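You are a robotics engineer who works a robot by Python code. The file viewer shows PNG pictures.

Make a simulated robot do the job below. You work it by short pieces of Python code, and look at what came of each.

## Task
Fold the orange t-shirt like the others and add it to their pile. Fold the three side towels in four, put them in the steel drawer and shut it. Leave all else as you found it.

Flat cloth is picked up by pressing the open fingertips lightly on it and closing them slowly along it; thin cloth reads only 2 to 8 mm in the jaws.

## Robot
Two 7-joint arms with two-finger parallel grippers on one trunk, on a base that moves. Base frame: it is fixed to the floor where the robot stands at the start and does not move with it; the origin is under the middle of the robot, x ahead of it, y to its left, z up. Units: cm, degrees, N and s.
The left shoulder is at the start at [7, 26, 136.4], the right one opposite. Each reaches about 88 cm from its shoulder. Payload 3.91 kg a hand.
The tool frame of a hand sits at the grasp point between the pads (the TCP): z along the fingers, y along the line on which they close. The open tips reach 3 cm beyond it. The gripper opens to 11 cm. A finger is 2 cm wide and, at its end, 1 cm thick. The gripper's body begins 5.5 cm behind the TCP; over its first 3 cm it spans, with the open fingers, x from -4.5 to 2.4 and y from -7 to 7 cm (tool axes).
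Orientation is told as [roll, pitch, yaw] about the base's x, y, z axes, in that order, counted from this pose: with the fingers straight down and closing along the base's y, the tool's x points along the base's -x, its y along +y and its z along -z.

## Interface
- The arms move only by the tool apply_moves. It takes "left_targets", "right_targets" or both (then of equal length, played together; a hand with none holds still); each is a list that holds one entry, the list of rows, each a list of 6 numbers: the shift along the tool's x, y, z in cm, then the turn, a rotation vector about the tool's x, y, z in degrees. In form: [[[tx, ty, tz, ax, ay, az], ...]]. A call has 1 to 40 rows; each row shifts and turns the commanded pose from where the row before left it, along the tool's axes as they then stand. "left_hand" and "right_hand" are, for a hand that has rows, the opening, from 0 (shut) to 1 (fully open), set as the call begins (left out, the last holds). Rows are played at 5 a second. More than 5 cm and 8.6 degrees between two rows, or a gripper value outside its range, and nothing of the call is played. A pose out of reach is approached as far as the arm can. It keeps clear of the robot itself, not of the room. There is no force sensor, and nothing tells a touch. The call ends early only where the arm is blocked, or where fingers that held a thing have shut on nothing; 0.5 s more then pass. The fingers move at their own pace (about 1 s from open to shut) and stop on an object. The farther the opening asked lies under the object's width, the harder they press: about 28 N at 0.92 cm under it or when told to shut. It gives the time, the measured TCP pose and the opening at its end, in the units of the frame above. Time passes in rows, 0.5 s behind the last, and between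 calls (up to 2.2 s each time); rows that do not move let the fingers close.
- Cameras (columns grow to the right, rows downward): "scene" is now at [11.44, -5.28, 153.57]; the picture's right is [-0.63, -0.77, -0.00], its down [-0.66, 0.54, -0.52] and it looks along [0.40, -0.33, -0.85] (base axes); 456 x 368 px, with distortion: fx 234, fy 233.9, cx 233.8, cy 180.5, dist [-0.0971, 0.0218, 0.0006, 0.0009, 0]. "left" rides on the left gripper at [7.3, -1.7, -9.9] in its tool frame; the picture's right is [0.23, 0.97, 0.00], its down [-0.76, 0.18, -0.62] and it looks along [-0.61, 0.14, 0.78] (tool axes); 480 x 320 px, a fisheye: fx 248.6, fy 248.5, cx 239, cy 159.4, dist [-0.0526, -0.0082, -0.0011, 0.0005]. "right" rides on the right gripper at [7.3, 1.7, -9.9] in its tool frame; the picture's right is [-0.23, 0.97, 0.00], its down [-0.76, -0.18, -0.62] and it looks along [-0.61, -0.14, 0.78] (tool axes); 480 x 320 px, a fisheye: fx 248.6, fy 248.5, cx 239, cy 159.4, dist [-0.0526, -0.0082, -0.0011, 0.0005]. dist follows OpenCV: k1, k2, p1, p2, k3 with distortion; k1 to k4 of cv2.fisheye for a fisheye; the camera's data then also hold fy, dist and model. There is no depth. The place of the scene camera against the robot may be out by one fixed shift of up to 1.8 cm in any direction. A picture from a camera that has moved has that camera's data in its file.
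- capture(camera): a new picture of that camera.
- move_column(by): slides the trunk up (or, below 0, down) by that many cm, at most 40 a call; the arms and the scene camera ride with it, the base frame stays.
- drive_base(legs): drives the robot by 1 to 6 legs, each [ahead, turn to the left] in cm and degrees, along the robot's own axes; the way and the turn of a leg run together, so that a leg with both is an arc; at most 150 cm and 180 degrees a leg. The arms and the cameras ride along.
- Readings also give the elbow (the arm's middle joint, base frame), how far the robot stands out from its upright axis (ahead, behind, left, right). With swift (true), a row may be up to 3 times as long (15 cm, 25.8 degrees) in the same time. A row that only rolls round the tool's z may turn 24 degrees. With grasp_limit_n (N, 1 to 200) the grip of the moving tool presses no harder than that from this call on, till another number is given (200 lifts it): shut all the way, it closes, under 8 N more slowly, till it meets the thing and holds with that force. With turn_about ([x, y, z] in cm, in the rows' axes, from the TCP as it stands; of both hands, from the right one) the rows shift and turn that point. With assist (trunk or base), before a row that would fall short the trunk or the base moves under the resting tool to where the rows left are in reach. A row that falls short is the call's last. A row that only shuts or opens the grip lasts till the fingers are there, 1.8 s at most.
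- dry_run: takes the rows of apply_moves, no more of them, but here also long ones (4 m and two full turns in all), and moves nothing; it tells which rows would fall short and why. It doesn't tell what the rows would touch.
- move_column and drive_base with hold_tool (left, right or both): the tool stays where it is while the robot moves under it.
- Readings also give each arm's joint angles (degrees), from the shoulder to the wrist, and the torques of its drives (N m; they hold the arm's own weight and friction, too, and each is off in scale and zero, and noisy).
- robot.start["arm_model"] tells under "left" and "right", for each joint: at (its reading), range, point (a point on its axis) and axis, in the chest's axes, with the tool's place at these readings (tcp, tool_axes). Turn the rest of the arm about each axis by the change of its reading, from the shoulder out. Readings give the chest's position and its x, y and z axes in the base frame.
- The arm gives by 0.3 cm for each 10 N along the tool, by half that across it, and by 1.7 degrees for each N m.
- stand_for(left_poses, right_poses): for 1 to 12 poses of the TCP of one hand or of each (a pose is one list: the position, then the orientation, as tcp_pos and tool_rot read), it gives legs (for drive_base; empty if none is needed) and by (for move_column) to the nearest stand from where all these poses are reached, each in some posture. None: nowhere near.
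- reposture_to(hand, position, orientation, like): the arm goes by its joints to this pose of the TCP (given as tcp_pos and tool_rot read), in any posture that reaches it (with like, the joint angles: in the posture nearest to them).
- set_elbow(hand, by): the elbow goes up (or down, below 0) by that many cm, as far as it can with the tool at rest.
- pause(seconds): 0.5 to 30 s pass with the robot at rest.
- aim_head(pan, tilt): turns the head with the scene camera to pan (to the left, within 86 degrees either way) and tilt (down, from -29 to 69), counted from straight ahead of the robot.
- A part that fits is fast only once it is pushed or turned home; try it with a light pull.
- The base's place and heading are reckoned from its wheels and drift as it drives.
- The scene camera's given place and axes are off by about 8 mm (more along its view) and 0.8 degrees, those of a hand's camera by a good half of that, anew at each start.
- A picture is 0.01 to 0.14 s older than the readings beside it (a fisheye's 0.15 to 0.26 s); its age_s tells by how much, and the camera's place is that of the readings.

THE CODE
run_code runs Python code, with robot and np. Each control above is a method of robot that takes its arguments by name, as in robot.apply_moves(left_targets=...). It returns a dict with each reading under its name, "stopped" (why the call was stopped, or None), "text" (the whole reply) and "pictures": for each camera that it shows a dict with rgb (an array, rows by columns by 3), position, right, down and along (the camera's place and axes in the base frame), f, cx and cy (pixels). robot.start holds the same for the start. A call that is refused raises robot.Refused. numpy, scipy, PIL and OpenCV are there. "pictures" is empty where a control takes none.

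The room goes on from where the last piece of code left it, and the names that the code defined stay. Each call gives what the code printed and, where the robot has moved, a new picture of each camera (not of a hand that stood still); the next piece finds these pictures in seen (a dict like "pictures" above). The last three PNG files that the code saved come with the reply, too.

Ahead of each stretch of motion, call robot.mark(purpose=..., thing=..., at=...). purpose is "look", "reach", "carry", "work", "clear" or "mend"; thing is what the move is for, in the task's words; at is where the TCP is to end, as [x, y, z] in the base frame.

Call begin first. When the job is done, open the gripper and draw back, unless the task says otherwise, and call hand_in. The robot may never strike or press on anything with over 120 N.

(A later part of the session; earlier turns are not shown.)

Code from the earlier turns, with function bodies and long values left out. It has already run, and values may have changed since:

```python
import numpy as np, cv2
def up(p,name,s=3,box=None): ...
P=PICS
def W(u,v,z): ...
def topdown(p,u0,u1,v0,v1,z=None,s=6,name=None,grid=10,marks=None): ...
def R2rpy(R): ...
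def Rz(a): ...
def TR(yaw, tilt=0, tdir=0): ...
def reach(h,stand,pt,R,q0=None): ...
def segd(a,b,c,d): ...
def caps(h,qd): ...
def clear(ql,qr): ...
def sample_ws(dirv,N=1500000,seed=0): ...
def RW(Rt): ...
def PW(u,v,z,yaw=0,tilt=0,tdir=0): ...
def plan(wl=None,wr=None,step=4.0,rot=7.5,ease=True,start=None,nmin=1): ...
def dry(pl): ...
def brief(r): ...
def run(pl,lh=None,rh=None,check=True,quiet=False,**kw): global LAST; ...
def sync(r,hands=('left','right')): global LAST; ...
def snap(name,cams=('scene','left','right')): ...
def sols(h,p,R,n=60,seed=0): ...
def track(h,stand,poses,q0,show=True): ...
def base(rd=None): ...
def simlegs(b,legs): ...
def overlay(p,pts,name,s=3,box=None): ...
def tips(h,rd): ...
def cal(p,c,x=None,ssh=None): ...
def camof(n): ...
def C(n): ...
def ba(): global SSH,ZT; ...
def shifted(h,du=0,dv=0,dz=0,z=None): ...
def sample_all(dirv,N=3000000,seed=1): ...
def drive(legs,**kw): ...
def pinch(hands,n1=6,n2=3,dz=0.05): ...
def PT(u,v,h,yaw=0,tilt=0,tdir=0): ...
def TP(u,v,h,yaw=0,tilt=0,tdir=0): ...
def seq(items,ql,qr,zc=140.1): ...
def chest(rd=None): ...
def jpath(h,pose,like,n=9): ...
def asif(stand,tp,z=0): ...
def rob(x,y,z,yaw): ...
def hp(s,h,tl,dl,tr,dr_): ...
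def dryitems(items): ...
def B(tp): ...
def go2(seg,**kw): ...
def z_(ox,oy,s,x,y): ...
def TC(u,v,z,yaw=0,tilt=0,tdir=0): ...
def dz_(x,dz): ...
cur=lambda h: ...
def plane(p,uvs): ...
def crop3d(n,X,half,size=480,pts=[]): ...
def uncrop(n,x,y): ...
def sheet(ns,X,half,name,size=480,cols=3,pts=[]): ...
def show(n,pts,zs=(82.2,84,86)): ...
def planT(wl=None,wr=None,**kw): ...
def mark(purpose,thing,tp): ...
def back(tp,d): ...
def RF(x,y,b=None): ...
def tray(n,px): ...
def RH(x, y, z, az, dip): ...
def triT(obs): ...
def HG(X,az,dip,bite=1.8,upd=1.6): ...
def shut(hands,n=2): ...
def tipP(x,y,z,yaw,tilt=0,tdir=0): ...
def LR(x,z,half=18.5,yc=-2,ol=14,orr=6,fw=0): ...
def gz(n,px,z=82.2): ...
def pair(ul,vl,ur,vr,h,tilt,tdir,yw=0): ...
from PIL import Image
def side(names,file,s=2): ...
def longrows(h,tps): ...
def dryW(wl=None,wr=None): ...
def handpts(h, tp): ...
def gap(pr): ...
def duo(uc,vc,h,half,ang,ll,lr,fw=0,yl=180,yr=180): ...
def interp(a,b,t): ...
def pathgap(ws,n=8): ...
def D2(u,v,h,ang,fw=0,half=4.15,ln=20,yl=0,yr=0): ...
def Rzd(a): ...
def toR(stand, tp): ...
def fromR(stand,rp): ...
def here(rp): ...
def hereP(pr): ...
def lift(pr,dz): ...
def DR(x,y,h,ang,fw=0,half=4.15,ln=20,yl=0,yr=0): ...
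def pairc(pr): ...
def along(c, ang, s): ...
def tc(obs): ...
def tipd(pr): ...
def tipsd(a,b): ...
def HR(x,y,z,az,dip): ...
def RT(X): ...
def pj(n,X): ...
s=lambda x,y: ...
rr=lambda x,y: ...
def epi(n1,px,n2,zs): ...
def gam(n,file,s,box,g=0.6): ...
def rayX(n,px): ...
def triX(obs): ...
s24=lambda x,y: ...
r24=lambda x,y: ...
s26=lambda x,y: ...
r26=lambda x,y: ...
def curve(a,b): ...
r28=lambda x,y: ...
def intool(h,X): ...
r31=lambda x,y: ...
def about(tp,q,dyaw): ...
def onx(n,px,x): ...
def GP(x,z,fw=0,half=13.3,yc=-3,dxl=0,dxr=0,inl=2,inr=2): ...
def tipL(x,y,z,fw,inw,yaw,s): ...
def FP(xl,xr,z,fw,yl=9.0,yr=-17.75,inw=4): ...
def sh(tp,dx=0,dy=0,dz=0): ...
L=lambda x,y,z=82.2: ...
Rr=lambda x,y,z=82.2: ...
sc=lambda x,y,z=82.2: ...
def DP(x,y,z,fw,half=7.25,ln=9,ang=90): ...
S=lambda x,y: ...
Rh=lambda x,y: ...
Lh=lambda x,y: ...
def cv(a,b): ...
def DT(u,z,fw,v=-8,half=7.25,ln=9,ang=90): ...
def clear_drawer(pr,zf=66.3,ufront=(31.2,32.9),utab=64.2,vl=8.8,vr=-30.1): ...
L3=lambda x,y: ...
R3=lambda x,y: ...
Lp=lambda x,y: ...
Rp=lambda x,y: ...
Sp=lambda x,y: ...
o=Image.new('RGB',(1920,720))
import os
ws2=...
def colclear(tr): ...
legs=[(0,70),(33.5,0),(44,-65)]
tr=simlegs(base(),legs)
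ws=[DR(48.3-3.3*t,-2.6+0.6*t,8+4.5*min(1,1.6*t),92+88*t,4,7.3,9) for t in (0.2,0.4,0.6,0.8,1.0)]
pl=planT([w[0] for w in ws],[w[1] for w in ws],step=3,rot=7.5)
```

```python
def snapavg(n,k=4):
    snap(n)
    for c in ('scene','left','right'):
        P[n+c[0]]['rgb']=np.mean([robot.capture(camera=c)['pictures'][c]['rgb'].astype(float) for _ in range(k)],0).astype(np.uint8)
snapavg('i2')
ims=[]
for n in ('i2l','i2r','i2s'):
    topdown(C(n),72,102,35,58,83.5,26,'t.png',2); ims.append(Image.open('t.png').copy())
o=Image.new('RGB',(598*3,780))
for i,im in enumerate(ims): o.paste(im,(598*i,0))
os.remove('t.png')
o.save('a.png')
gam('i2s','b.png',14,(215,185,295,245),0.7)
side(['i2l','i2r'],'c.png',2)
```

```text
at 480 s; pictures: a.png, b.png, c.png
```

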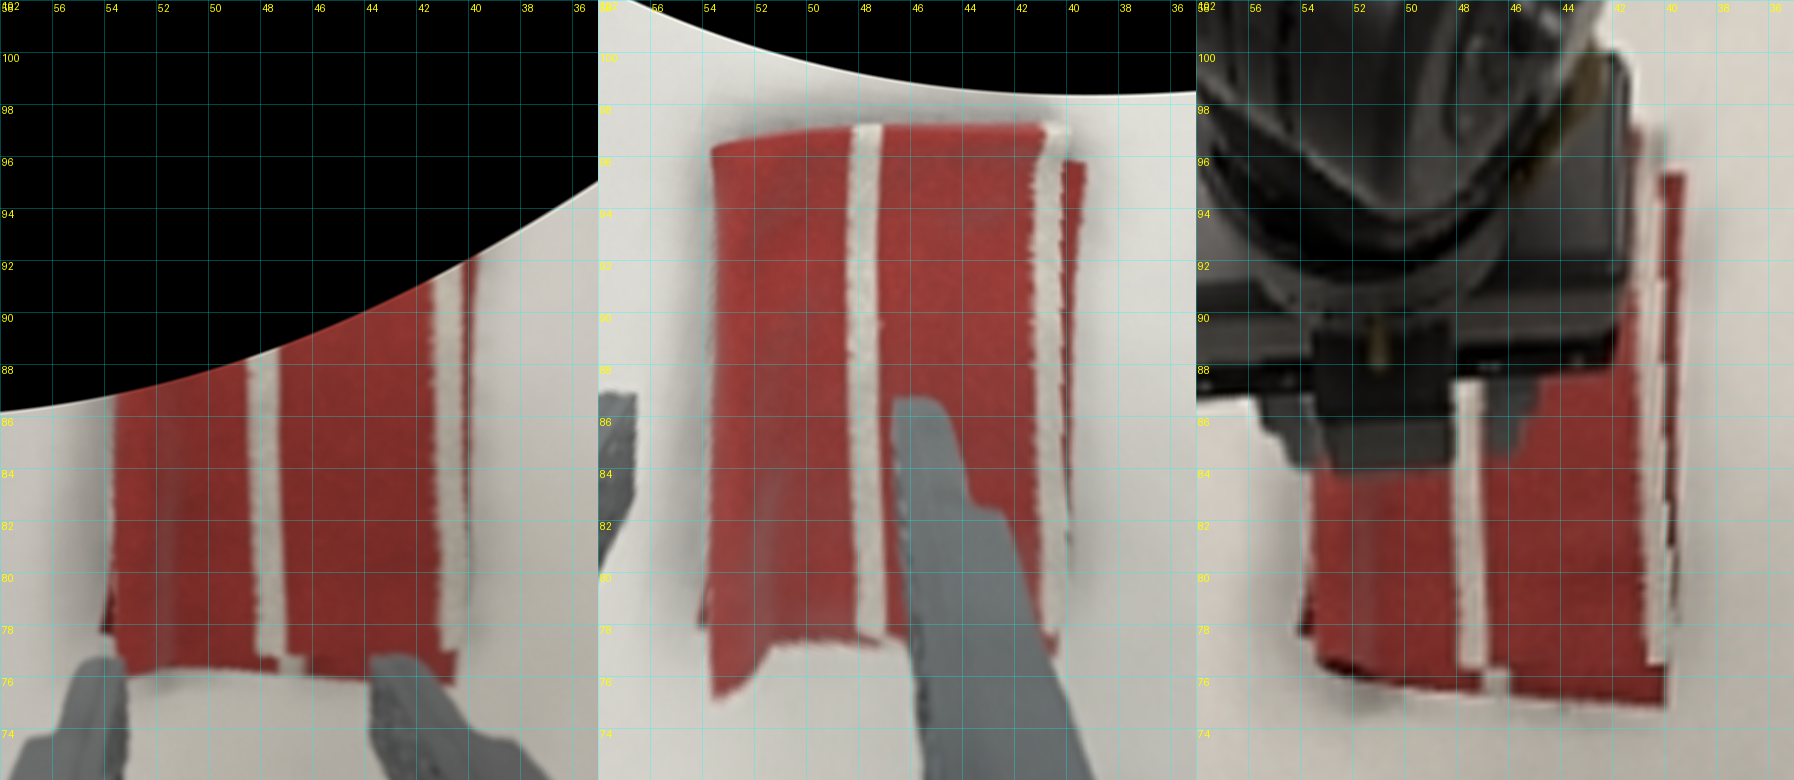

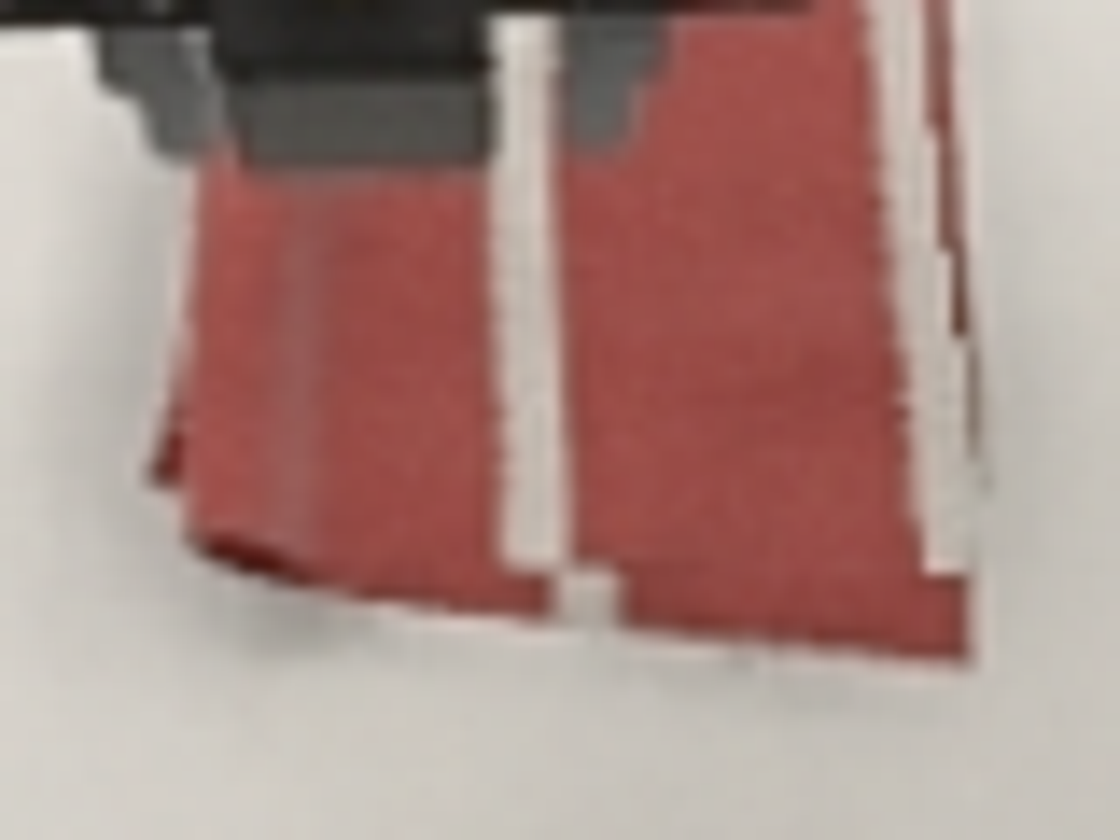

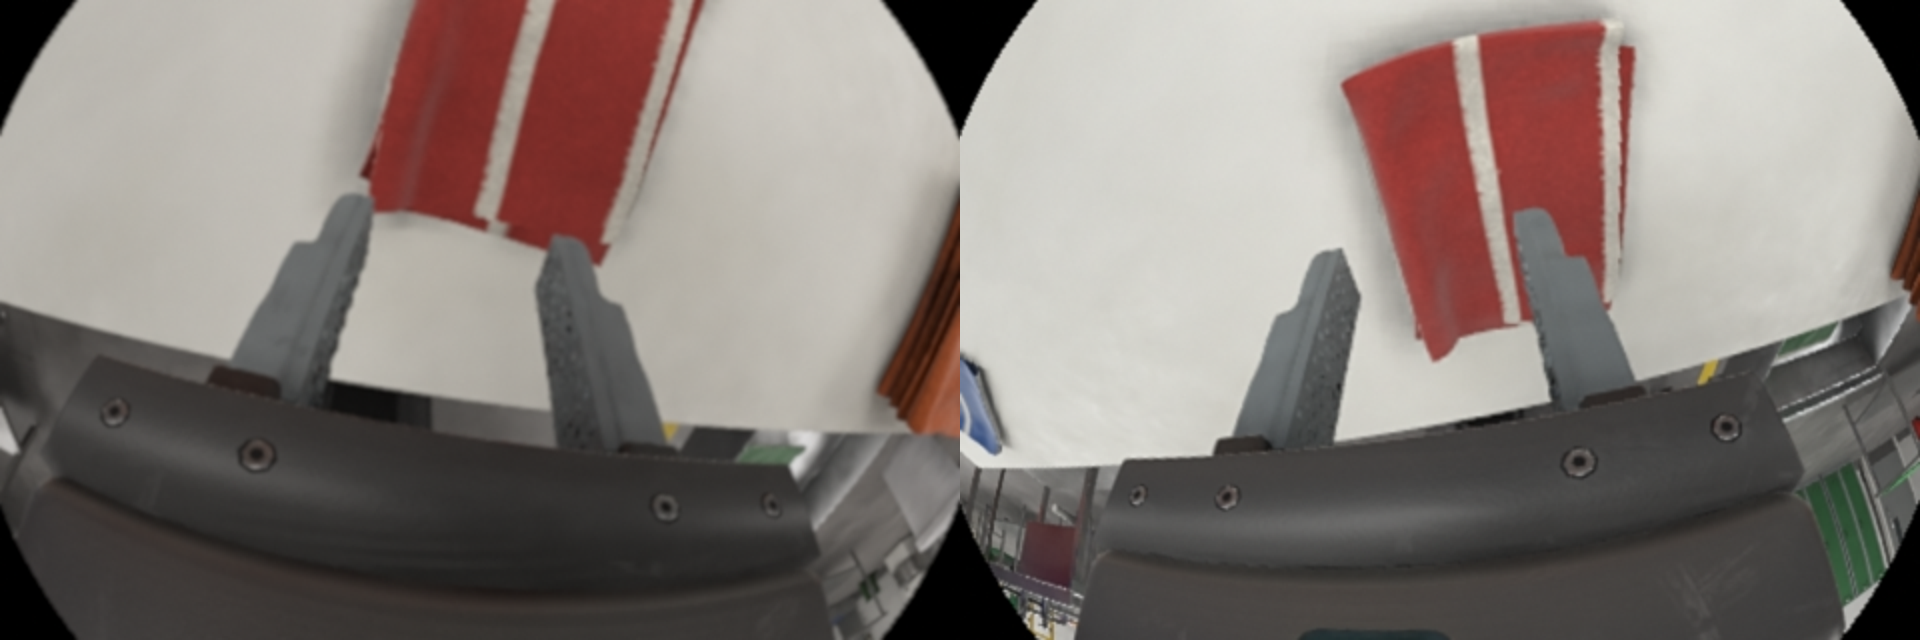

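```python
Lp=lambda x,y:('i2l',(x/2-.5,y/2-.5)); Rp=lambda x,y:('i2r',((x-960)/2-.5,y/2-.5)); Sp=lambda x,y:('i2s',(215+x/14-.5,185+y/14-.5))
for nm,ob in [('upper near',[Lp(373,210),Rp(1434,360),Sp(188,540)]),('lower near',[Lp(360,177),Rp(1416,338),Sp(150,483)]),('stripe near',[Lp(487,218),Rp(1512,322),Sp(532,568)])]:
    X,res=triT(ob); print(nm,X.round(1),res)
def RP(v,h,fw=4,u=86.6,half=7.0,ln=9.5,ang=180): return D2(u,v,h,ang,fw,half,ln)
g=RP(52.3,0.42); print(gap(g),[ (p[0]+3*p[1][:,2]).round(2) for p in g],g[0][1][:,2])
ws=[RP(52.3,7),RP(52.3,3.2),RP(52.3,1.2),g]
pl=planT([w[0] for w in ws[:2]],[w[1] for w in ws[:2]],step=2.2)
pl2=plan([B(w[0]) for w in ws[2:]],[B(w[1]) for w in ws[2:]],step=0.7,start={h:pl[h][-1] for h in pl})
pl={h:pl[h]+pl2[h] for h in pl}; print(len(pl['left']))
mark('reach','red side towel',g[1])
r=run(pl)
snap('i3')
side(['i3l','i3r'],'a.png',2)
gam('i3s','b.png',8,(200,150,320,250),0.7)
```

```text
upper near [76.3 53.3 84.2] [0.11 0.09 0.02]
lower near [77.7 54.1 83.2] [0.1  0.11 0.11]
stripe near [76.6 47.4 82.6] [0.1  0.11 0.03]
3.37798107137063 [array([79.6 , 52.3 , 82.42]), array([93.6 , 52.3 , 82.42])] [ 0.17 -0.07 -0.98]
10
t 482.5 stop None | base [56.73, 32.86, -18.4] chest 120.4
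 left uvz [79.12 52.51 85.4 ] err [0.02 0.   0.03] 0.3deg w 4.96 elb [ 85.  72. 123.] q [  96   -6 -117  118  -64  -18   29]
 right uvz [94.16 52.52 85.35] err [ 0.06  0.01 -0.02] 0.1deg w 5.07 elb [ 86.  36. 122.] q [  95  -10 -124   67  -64   27   -9]
at 483 s; pictures: scene, right, left, a.png, b.png
```

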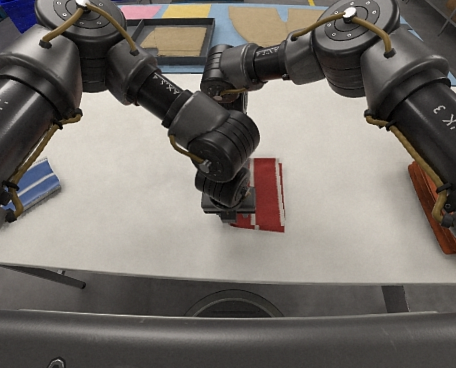

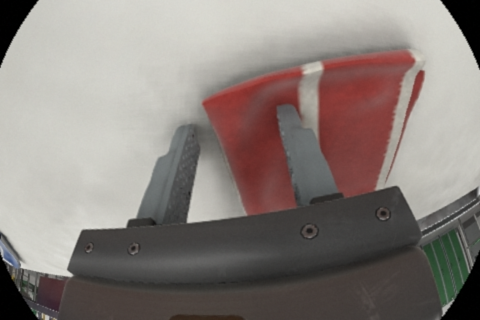

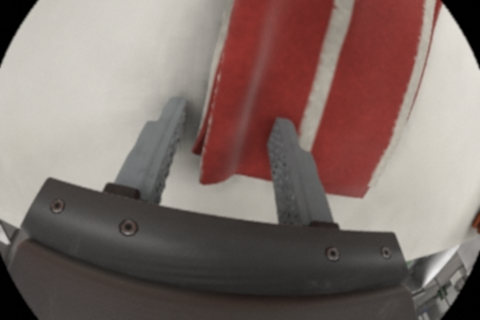

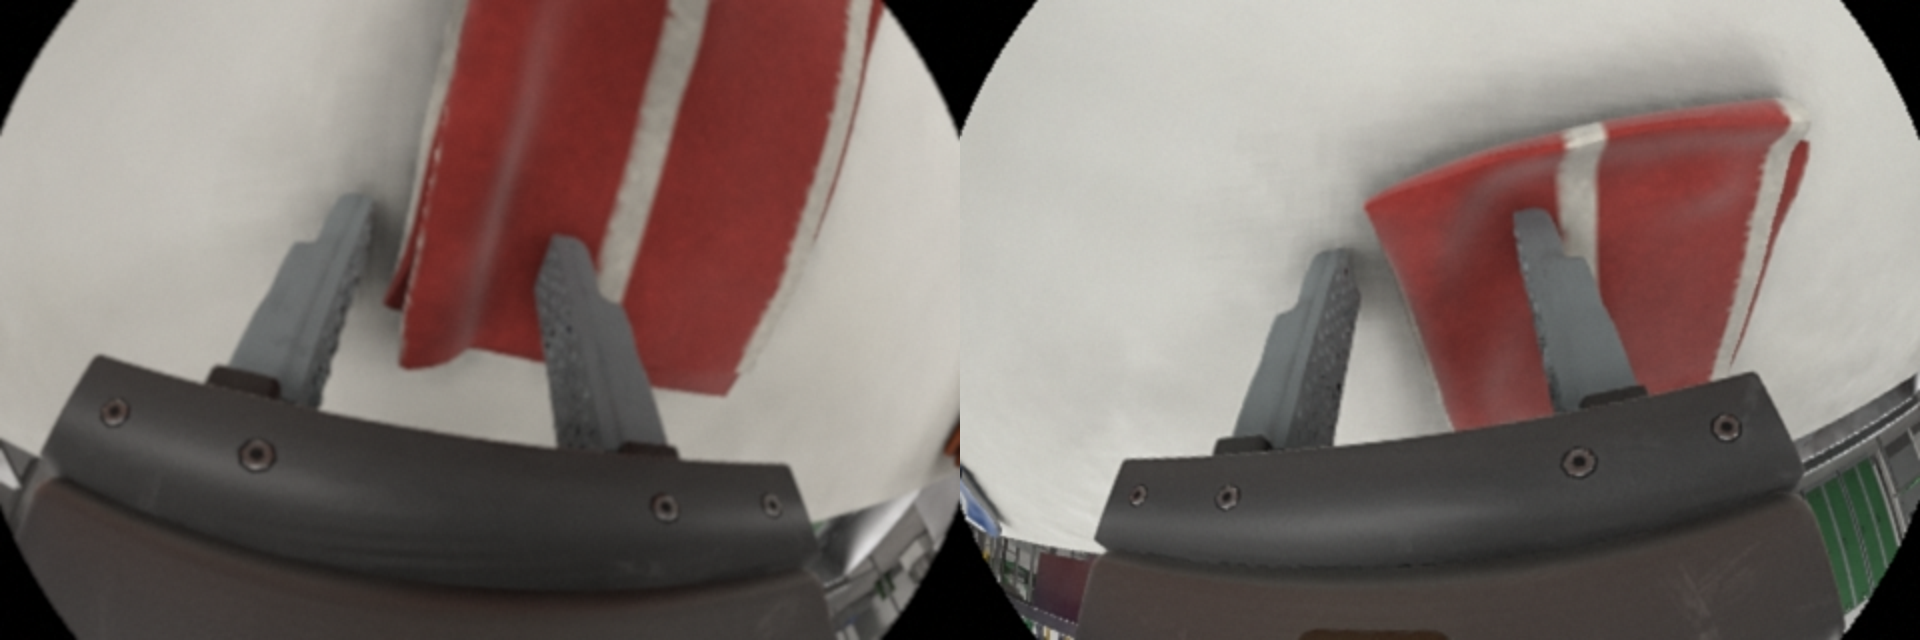

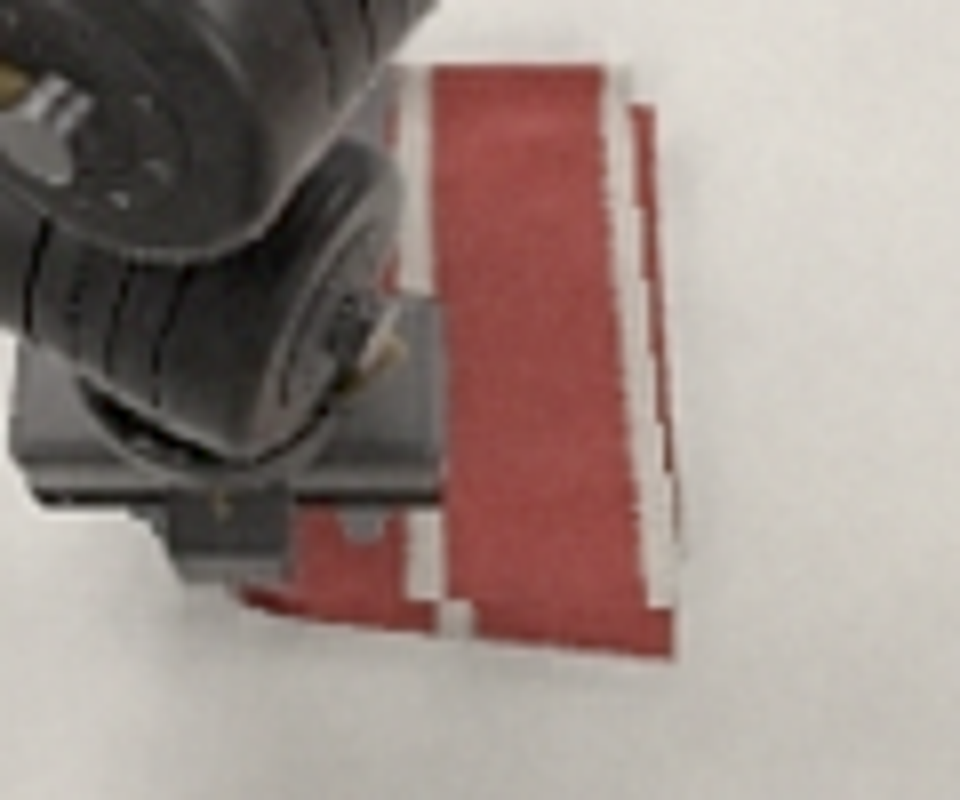

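```python
N=13
ws=[RP(52.3,0.38,2.5)]+[RP(52.3-2.15*(i+1)/N,0.38+0.09*(i+1)/N,2.5) for i in range(N)]
pl={'left':[B(w[0]) for w in ws],'right':[B(w[1]) for w in ws]}
r=run(pl,lh=0,rh=0,grasp_limit_n=7)
snap('i4')
side(['i4l','i4r'],'a.png',2)
gam('i4s','b.png',8,(200,150,320,250),0.7)
```

```text
t 485.8 stop None | base [56.73, 32.86, -18.4] chest 120.4
 left uvz [79.13 50.25 85.55] err [ 0.03 -0.03  0.12] 0.1deg w 1.02 elb [ 85.  70. 123.] q [  96  -10 -116  114  -66  -15   30]
 right uvz [94.11 50.19 85.5 ] err [ 0.02 -0.09  0.07] 0.0deg w 1.22 elb [ 87.  33. 122.] q [  96   -6 -123   72  -63   24   -9]
at 486 s; pictures: scene, right, left, a.png, b.png
```

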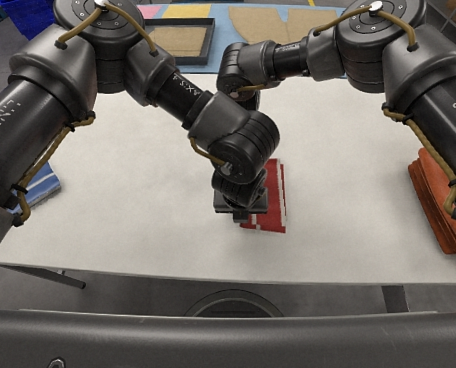

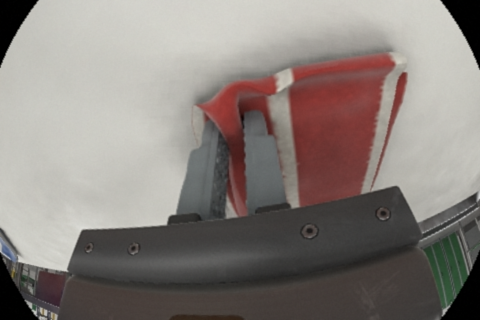

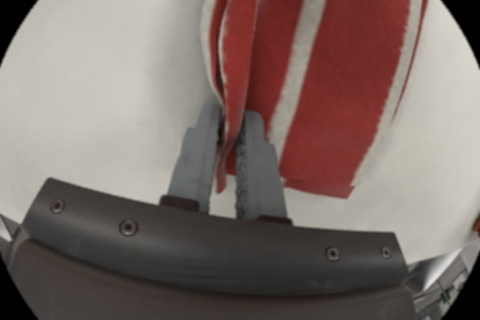

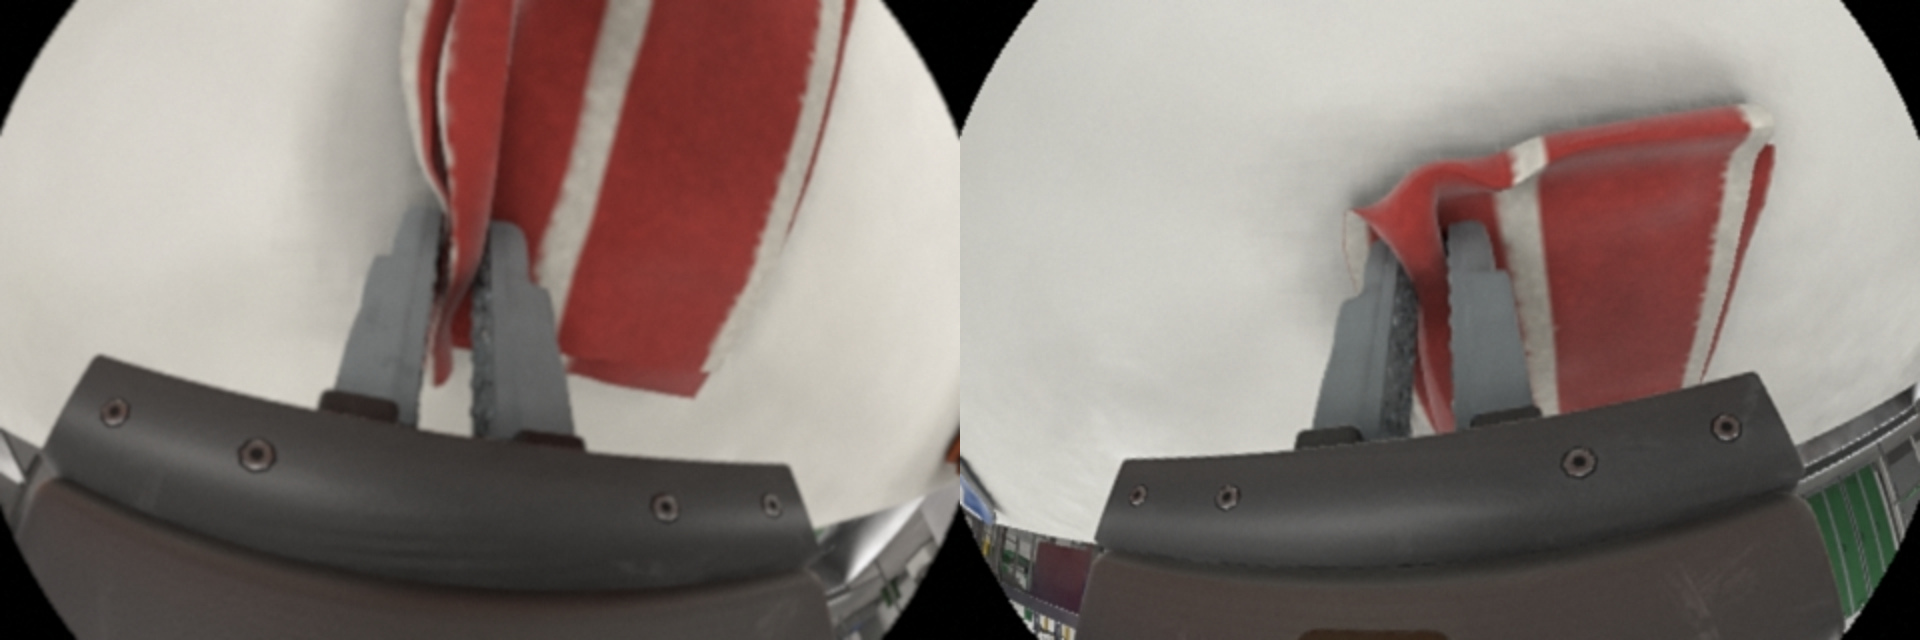

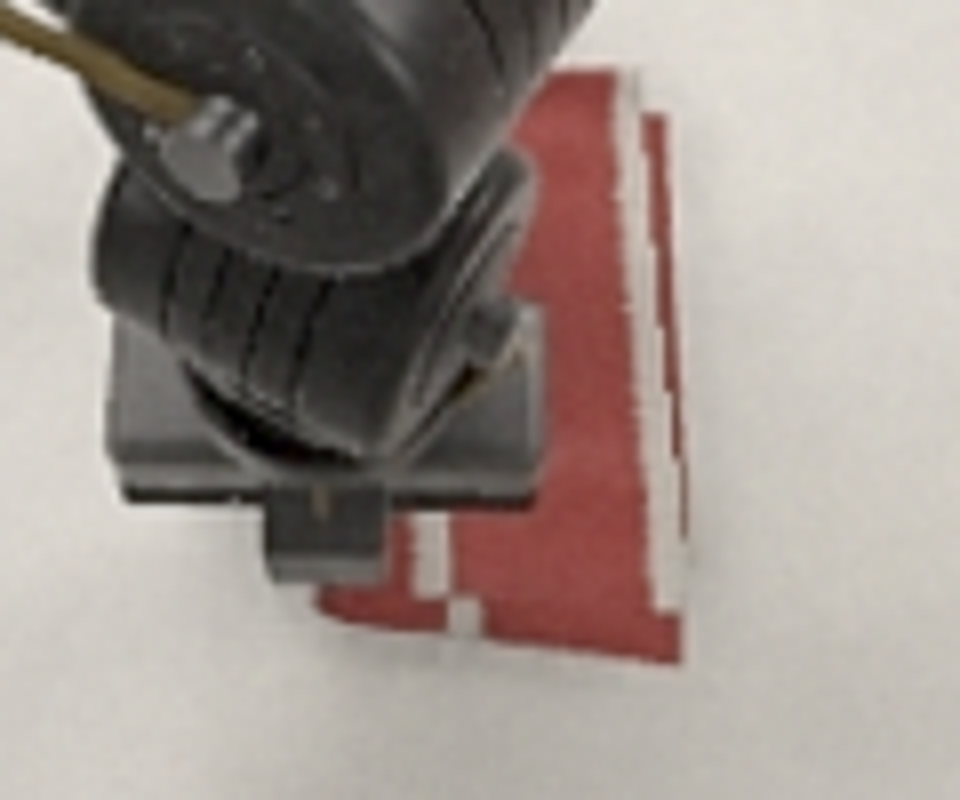

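```python
r=run({h:[shifted(h,dz=0.08)]*3 for h in ('left','right')},lh=0,rh=0,grasp_limit_n=200,check=False)
snap('i5')
gam('i5l','a.png',6,(150,0,330,200),0.75)
gam('i5r','b.png',6,(150,40,330,220),0.75)
```

```text
t 486.7 stop None | base [56.73, 32.85, -18.4] chest 120.4
 left uvz [79.14 50.21 85.72] err [ 0.03 -0.07  0.21] 0.2deg w 0.68 elb [ 85.  70. 123.] q [  96  -10 -116  114  -66  -15   30]
 right uvz [94.05 50.23 85.53] err [-0.04 -0.05  0.02] 0.1deg w 1.02 elb [ 87.  33. 122.] q [  96   -6 -123   72  -63   24   -9]
at 487 s; pictures: scene, left, a.png, b.png
```

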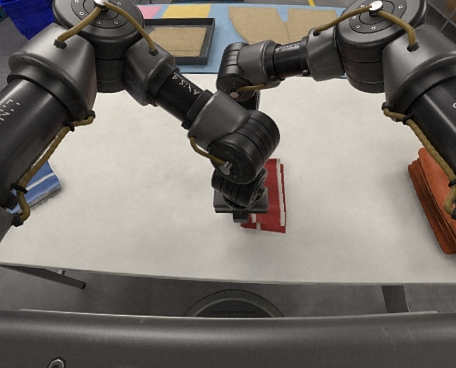

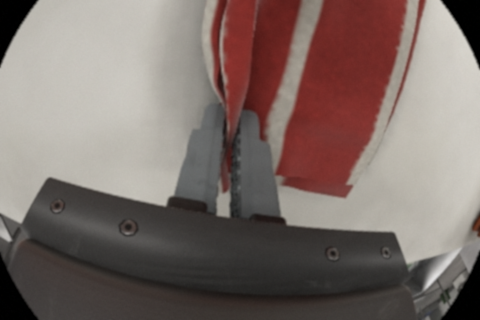

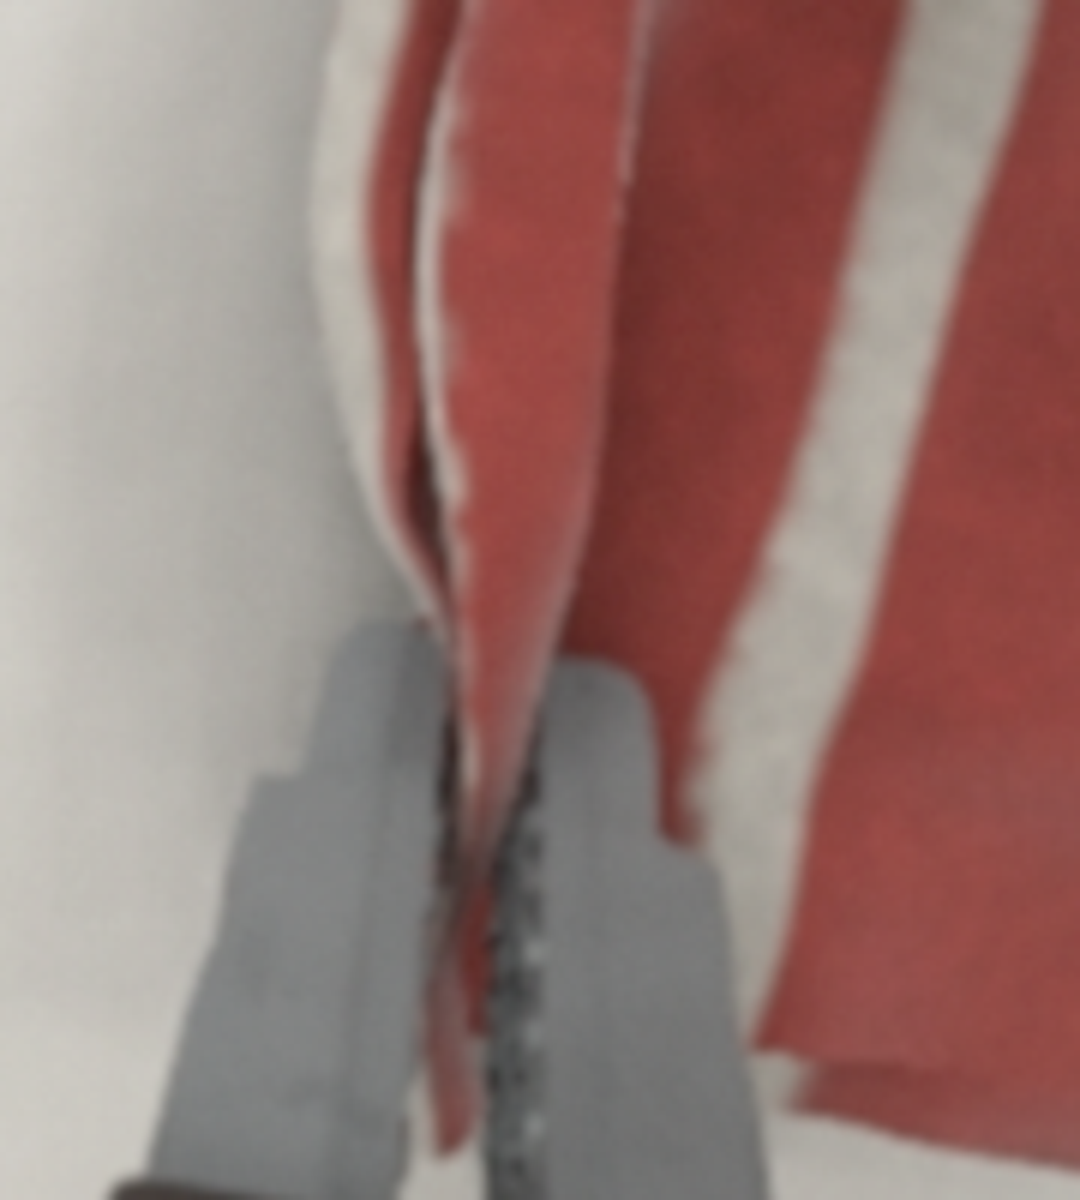

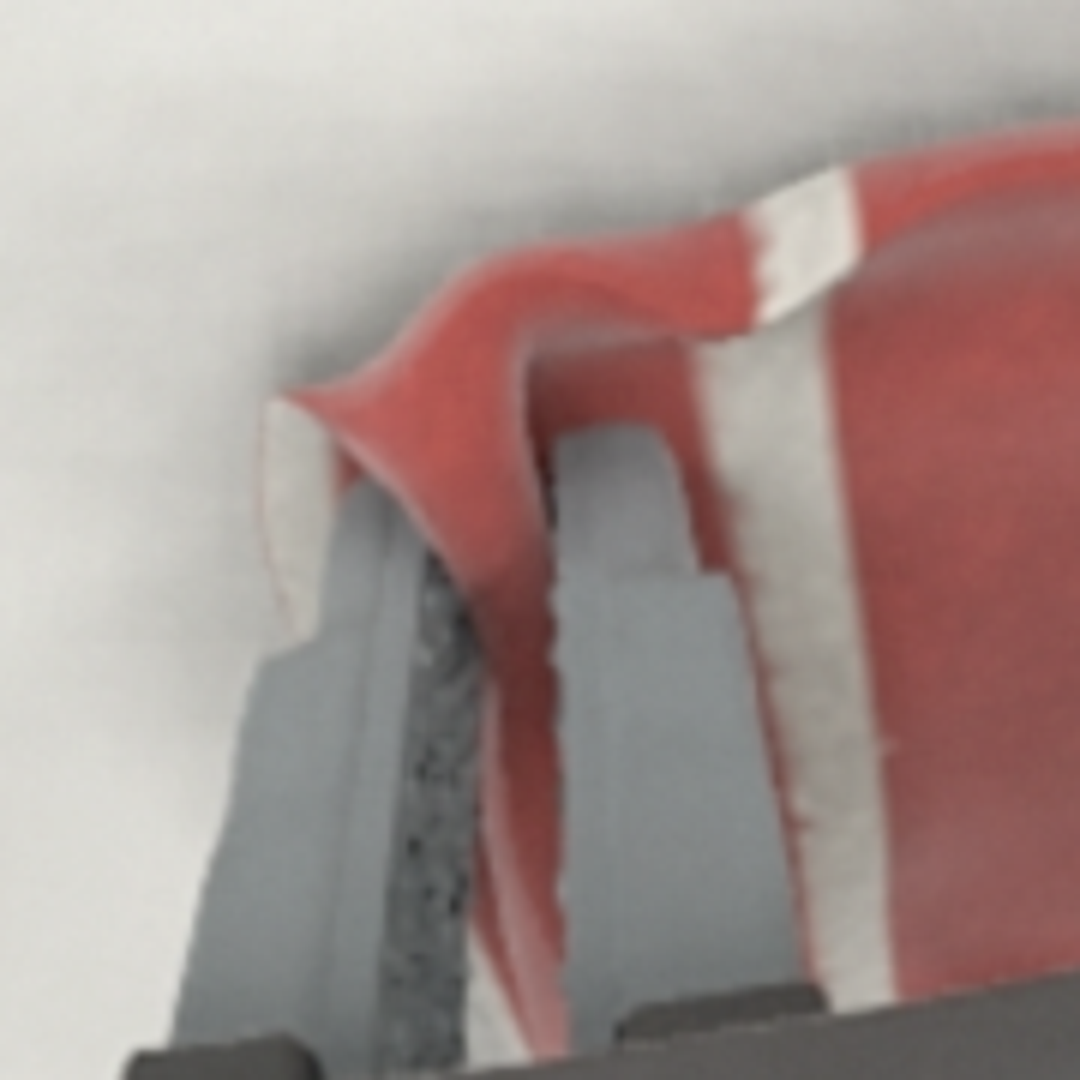

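```python
x0,y0=RT([86.6,50.15,82])[:2]; a0=180-base()[2]; print(x0,y0,a0)
def RR(x,y,h,ang,fw): return DR(x,y,h,ang,fw,7.0,9.5)
ws=[RR(x0,y0-0.4,3,a0,5),RR(x0,y0-2,8,a0,8),RR(x0-0.5,y0-2.8,13,a0-6,10),RR(42,-4.5,15.5,148,11),RR(37,-3.5,16,118,14),RR(31.5,-2.5,15,90,17)]
pl=planT([w[0] for w in ws],[w[1] for w in ws],step=2.2,rot=6.5); print(len(pl['left']),dry(pl),pathgap(ws))
robot.mark(purpose='carry',thing='red side towel',at=[round(float(x),1) for x in W(49,-15.5,73.5)])
r=run(pl)
snap('i6')
side(['i6l','i6r'],'a.png',2)
gam('i6s','b.png',5,(140,140,340,310),0.75)
```

```text
45.16343584420052 -2.5977685320217767 177.6
21 every row is in reach 2.9
t 491.3 stop None | base [56.73, 32.85, -18.4] chest 120.3
 left uvz [73.53 57.1  99.86] err [ 0.03 -0.1   0.03] 0.2deg w 0.37 elb [ 83.  85. 131.] q [ 107   15 -101  129  -58   20  -60]
 right uvz [74.19 42.12 99.84] err [ 0.07 -0.1   0.01] 0.2deg w 1.05 elb [ 85.  15. 130.] q [ 107   23 -101  134  -60   21  115]
at 491 s; pictures: scene, right, left, a.png, b.png
```

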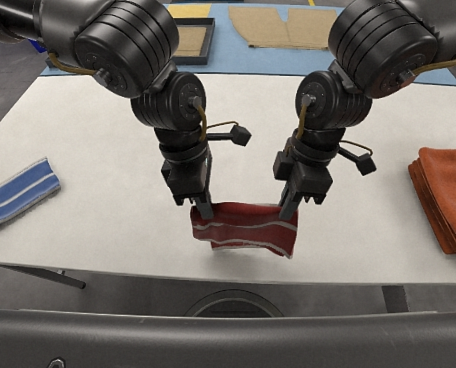

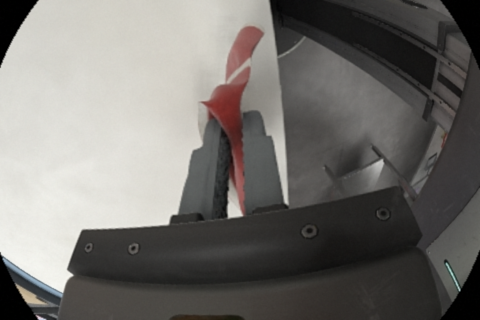

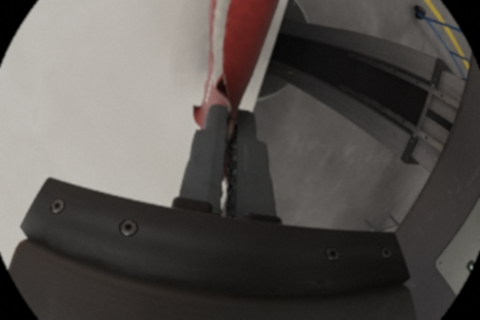

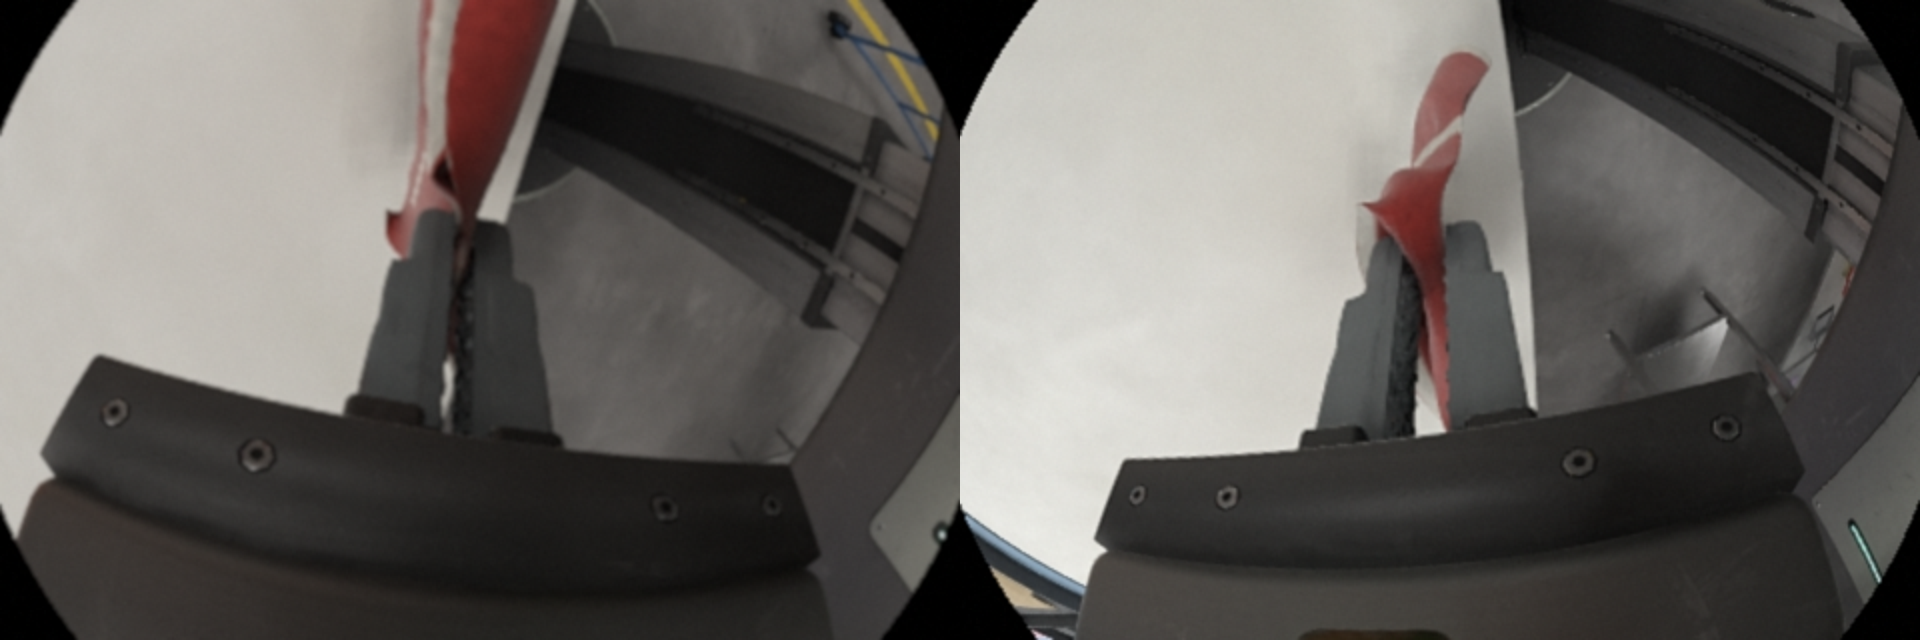

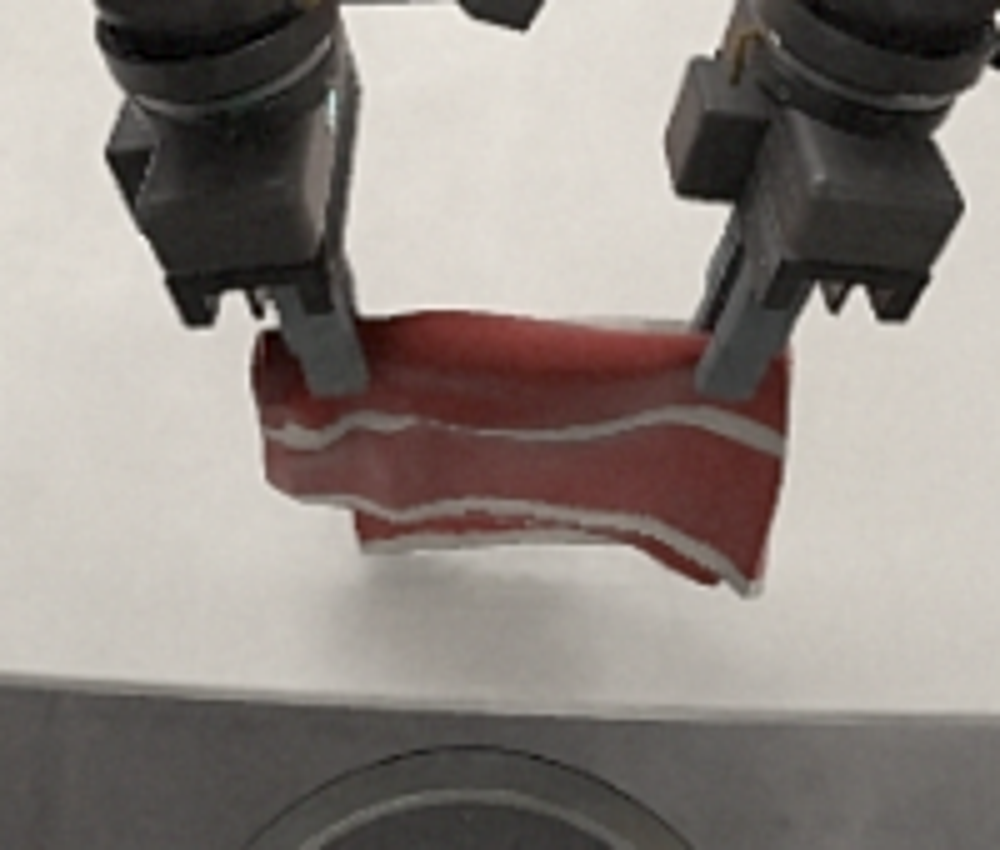

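```python
snapavg('i7')
gam('i7s','a.png',10,(180,190,310,275),0.6)
gam('i7l','b.png',7,(160,0,300,170),0.65)
gam('i7r','c.png',7,(160,10,300,180),0.65)
```

```text
at 492 s; pictures: a.png, b.png, c.png
```

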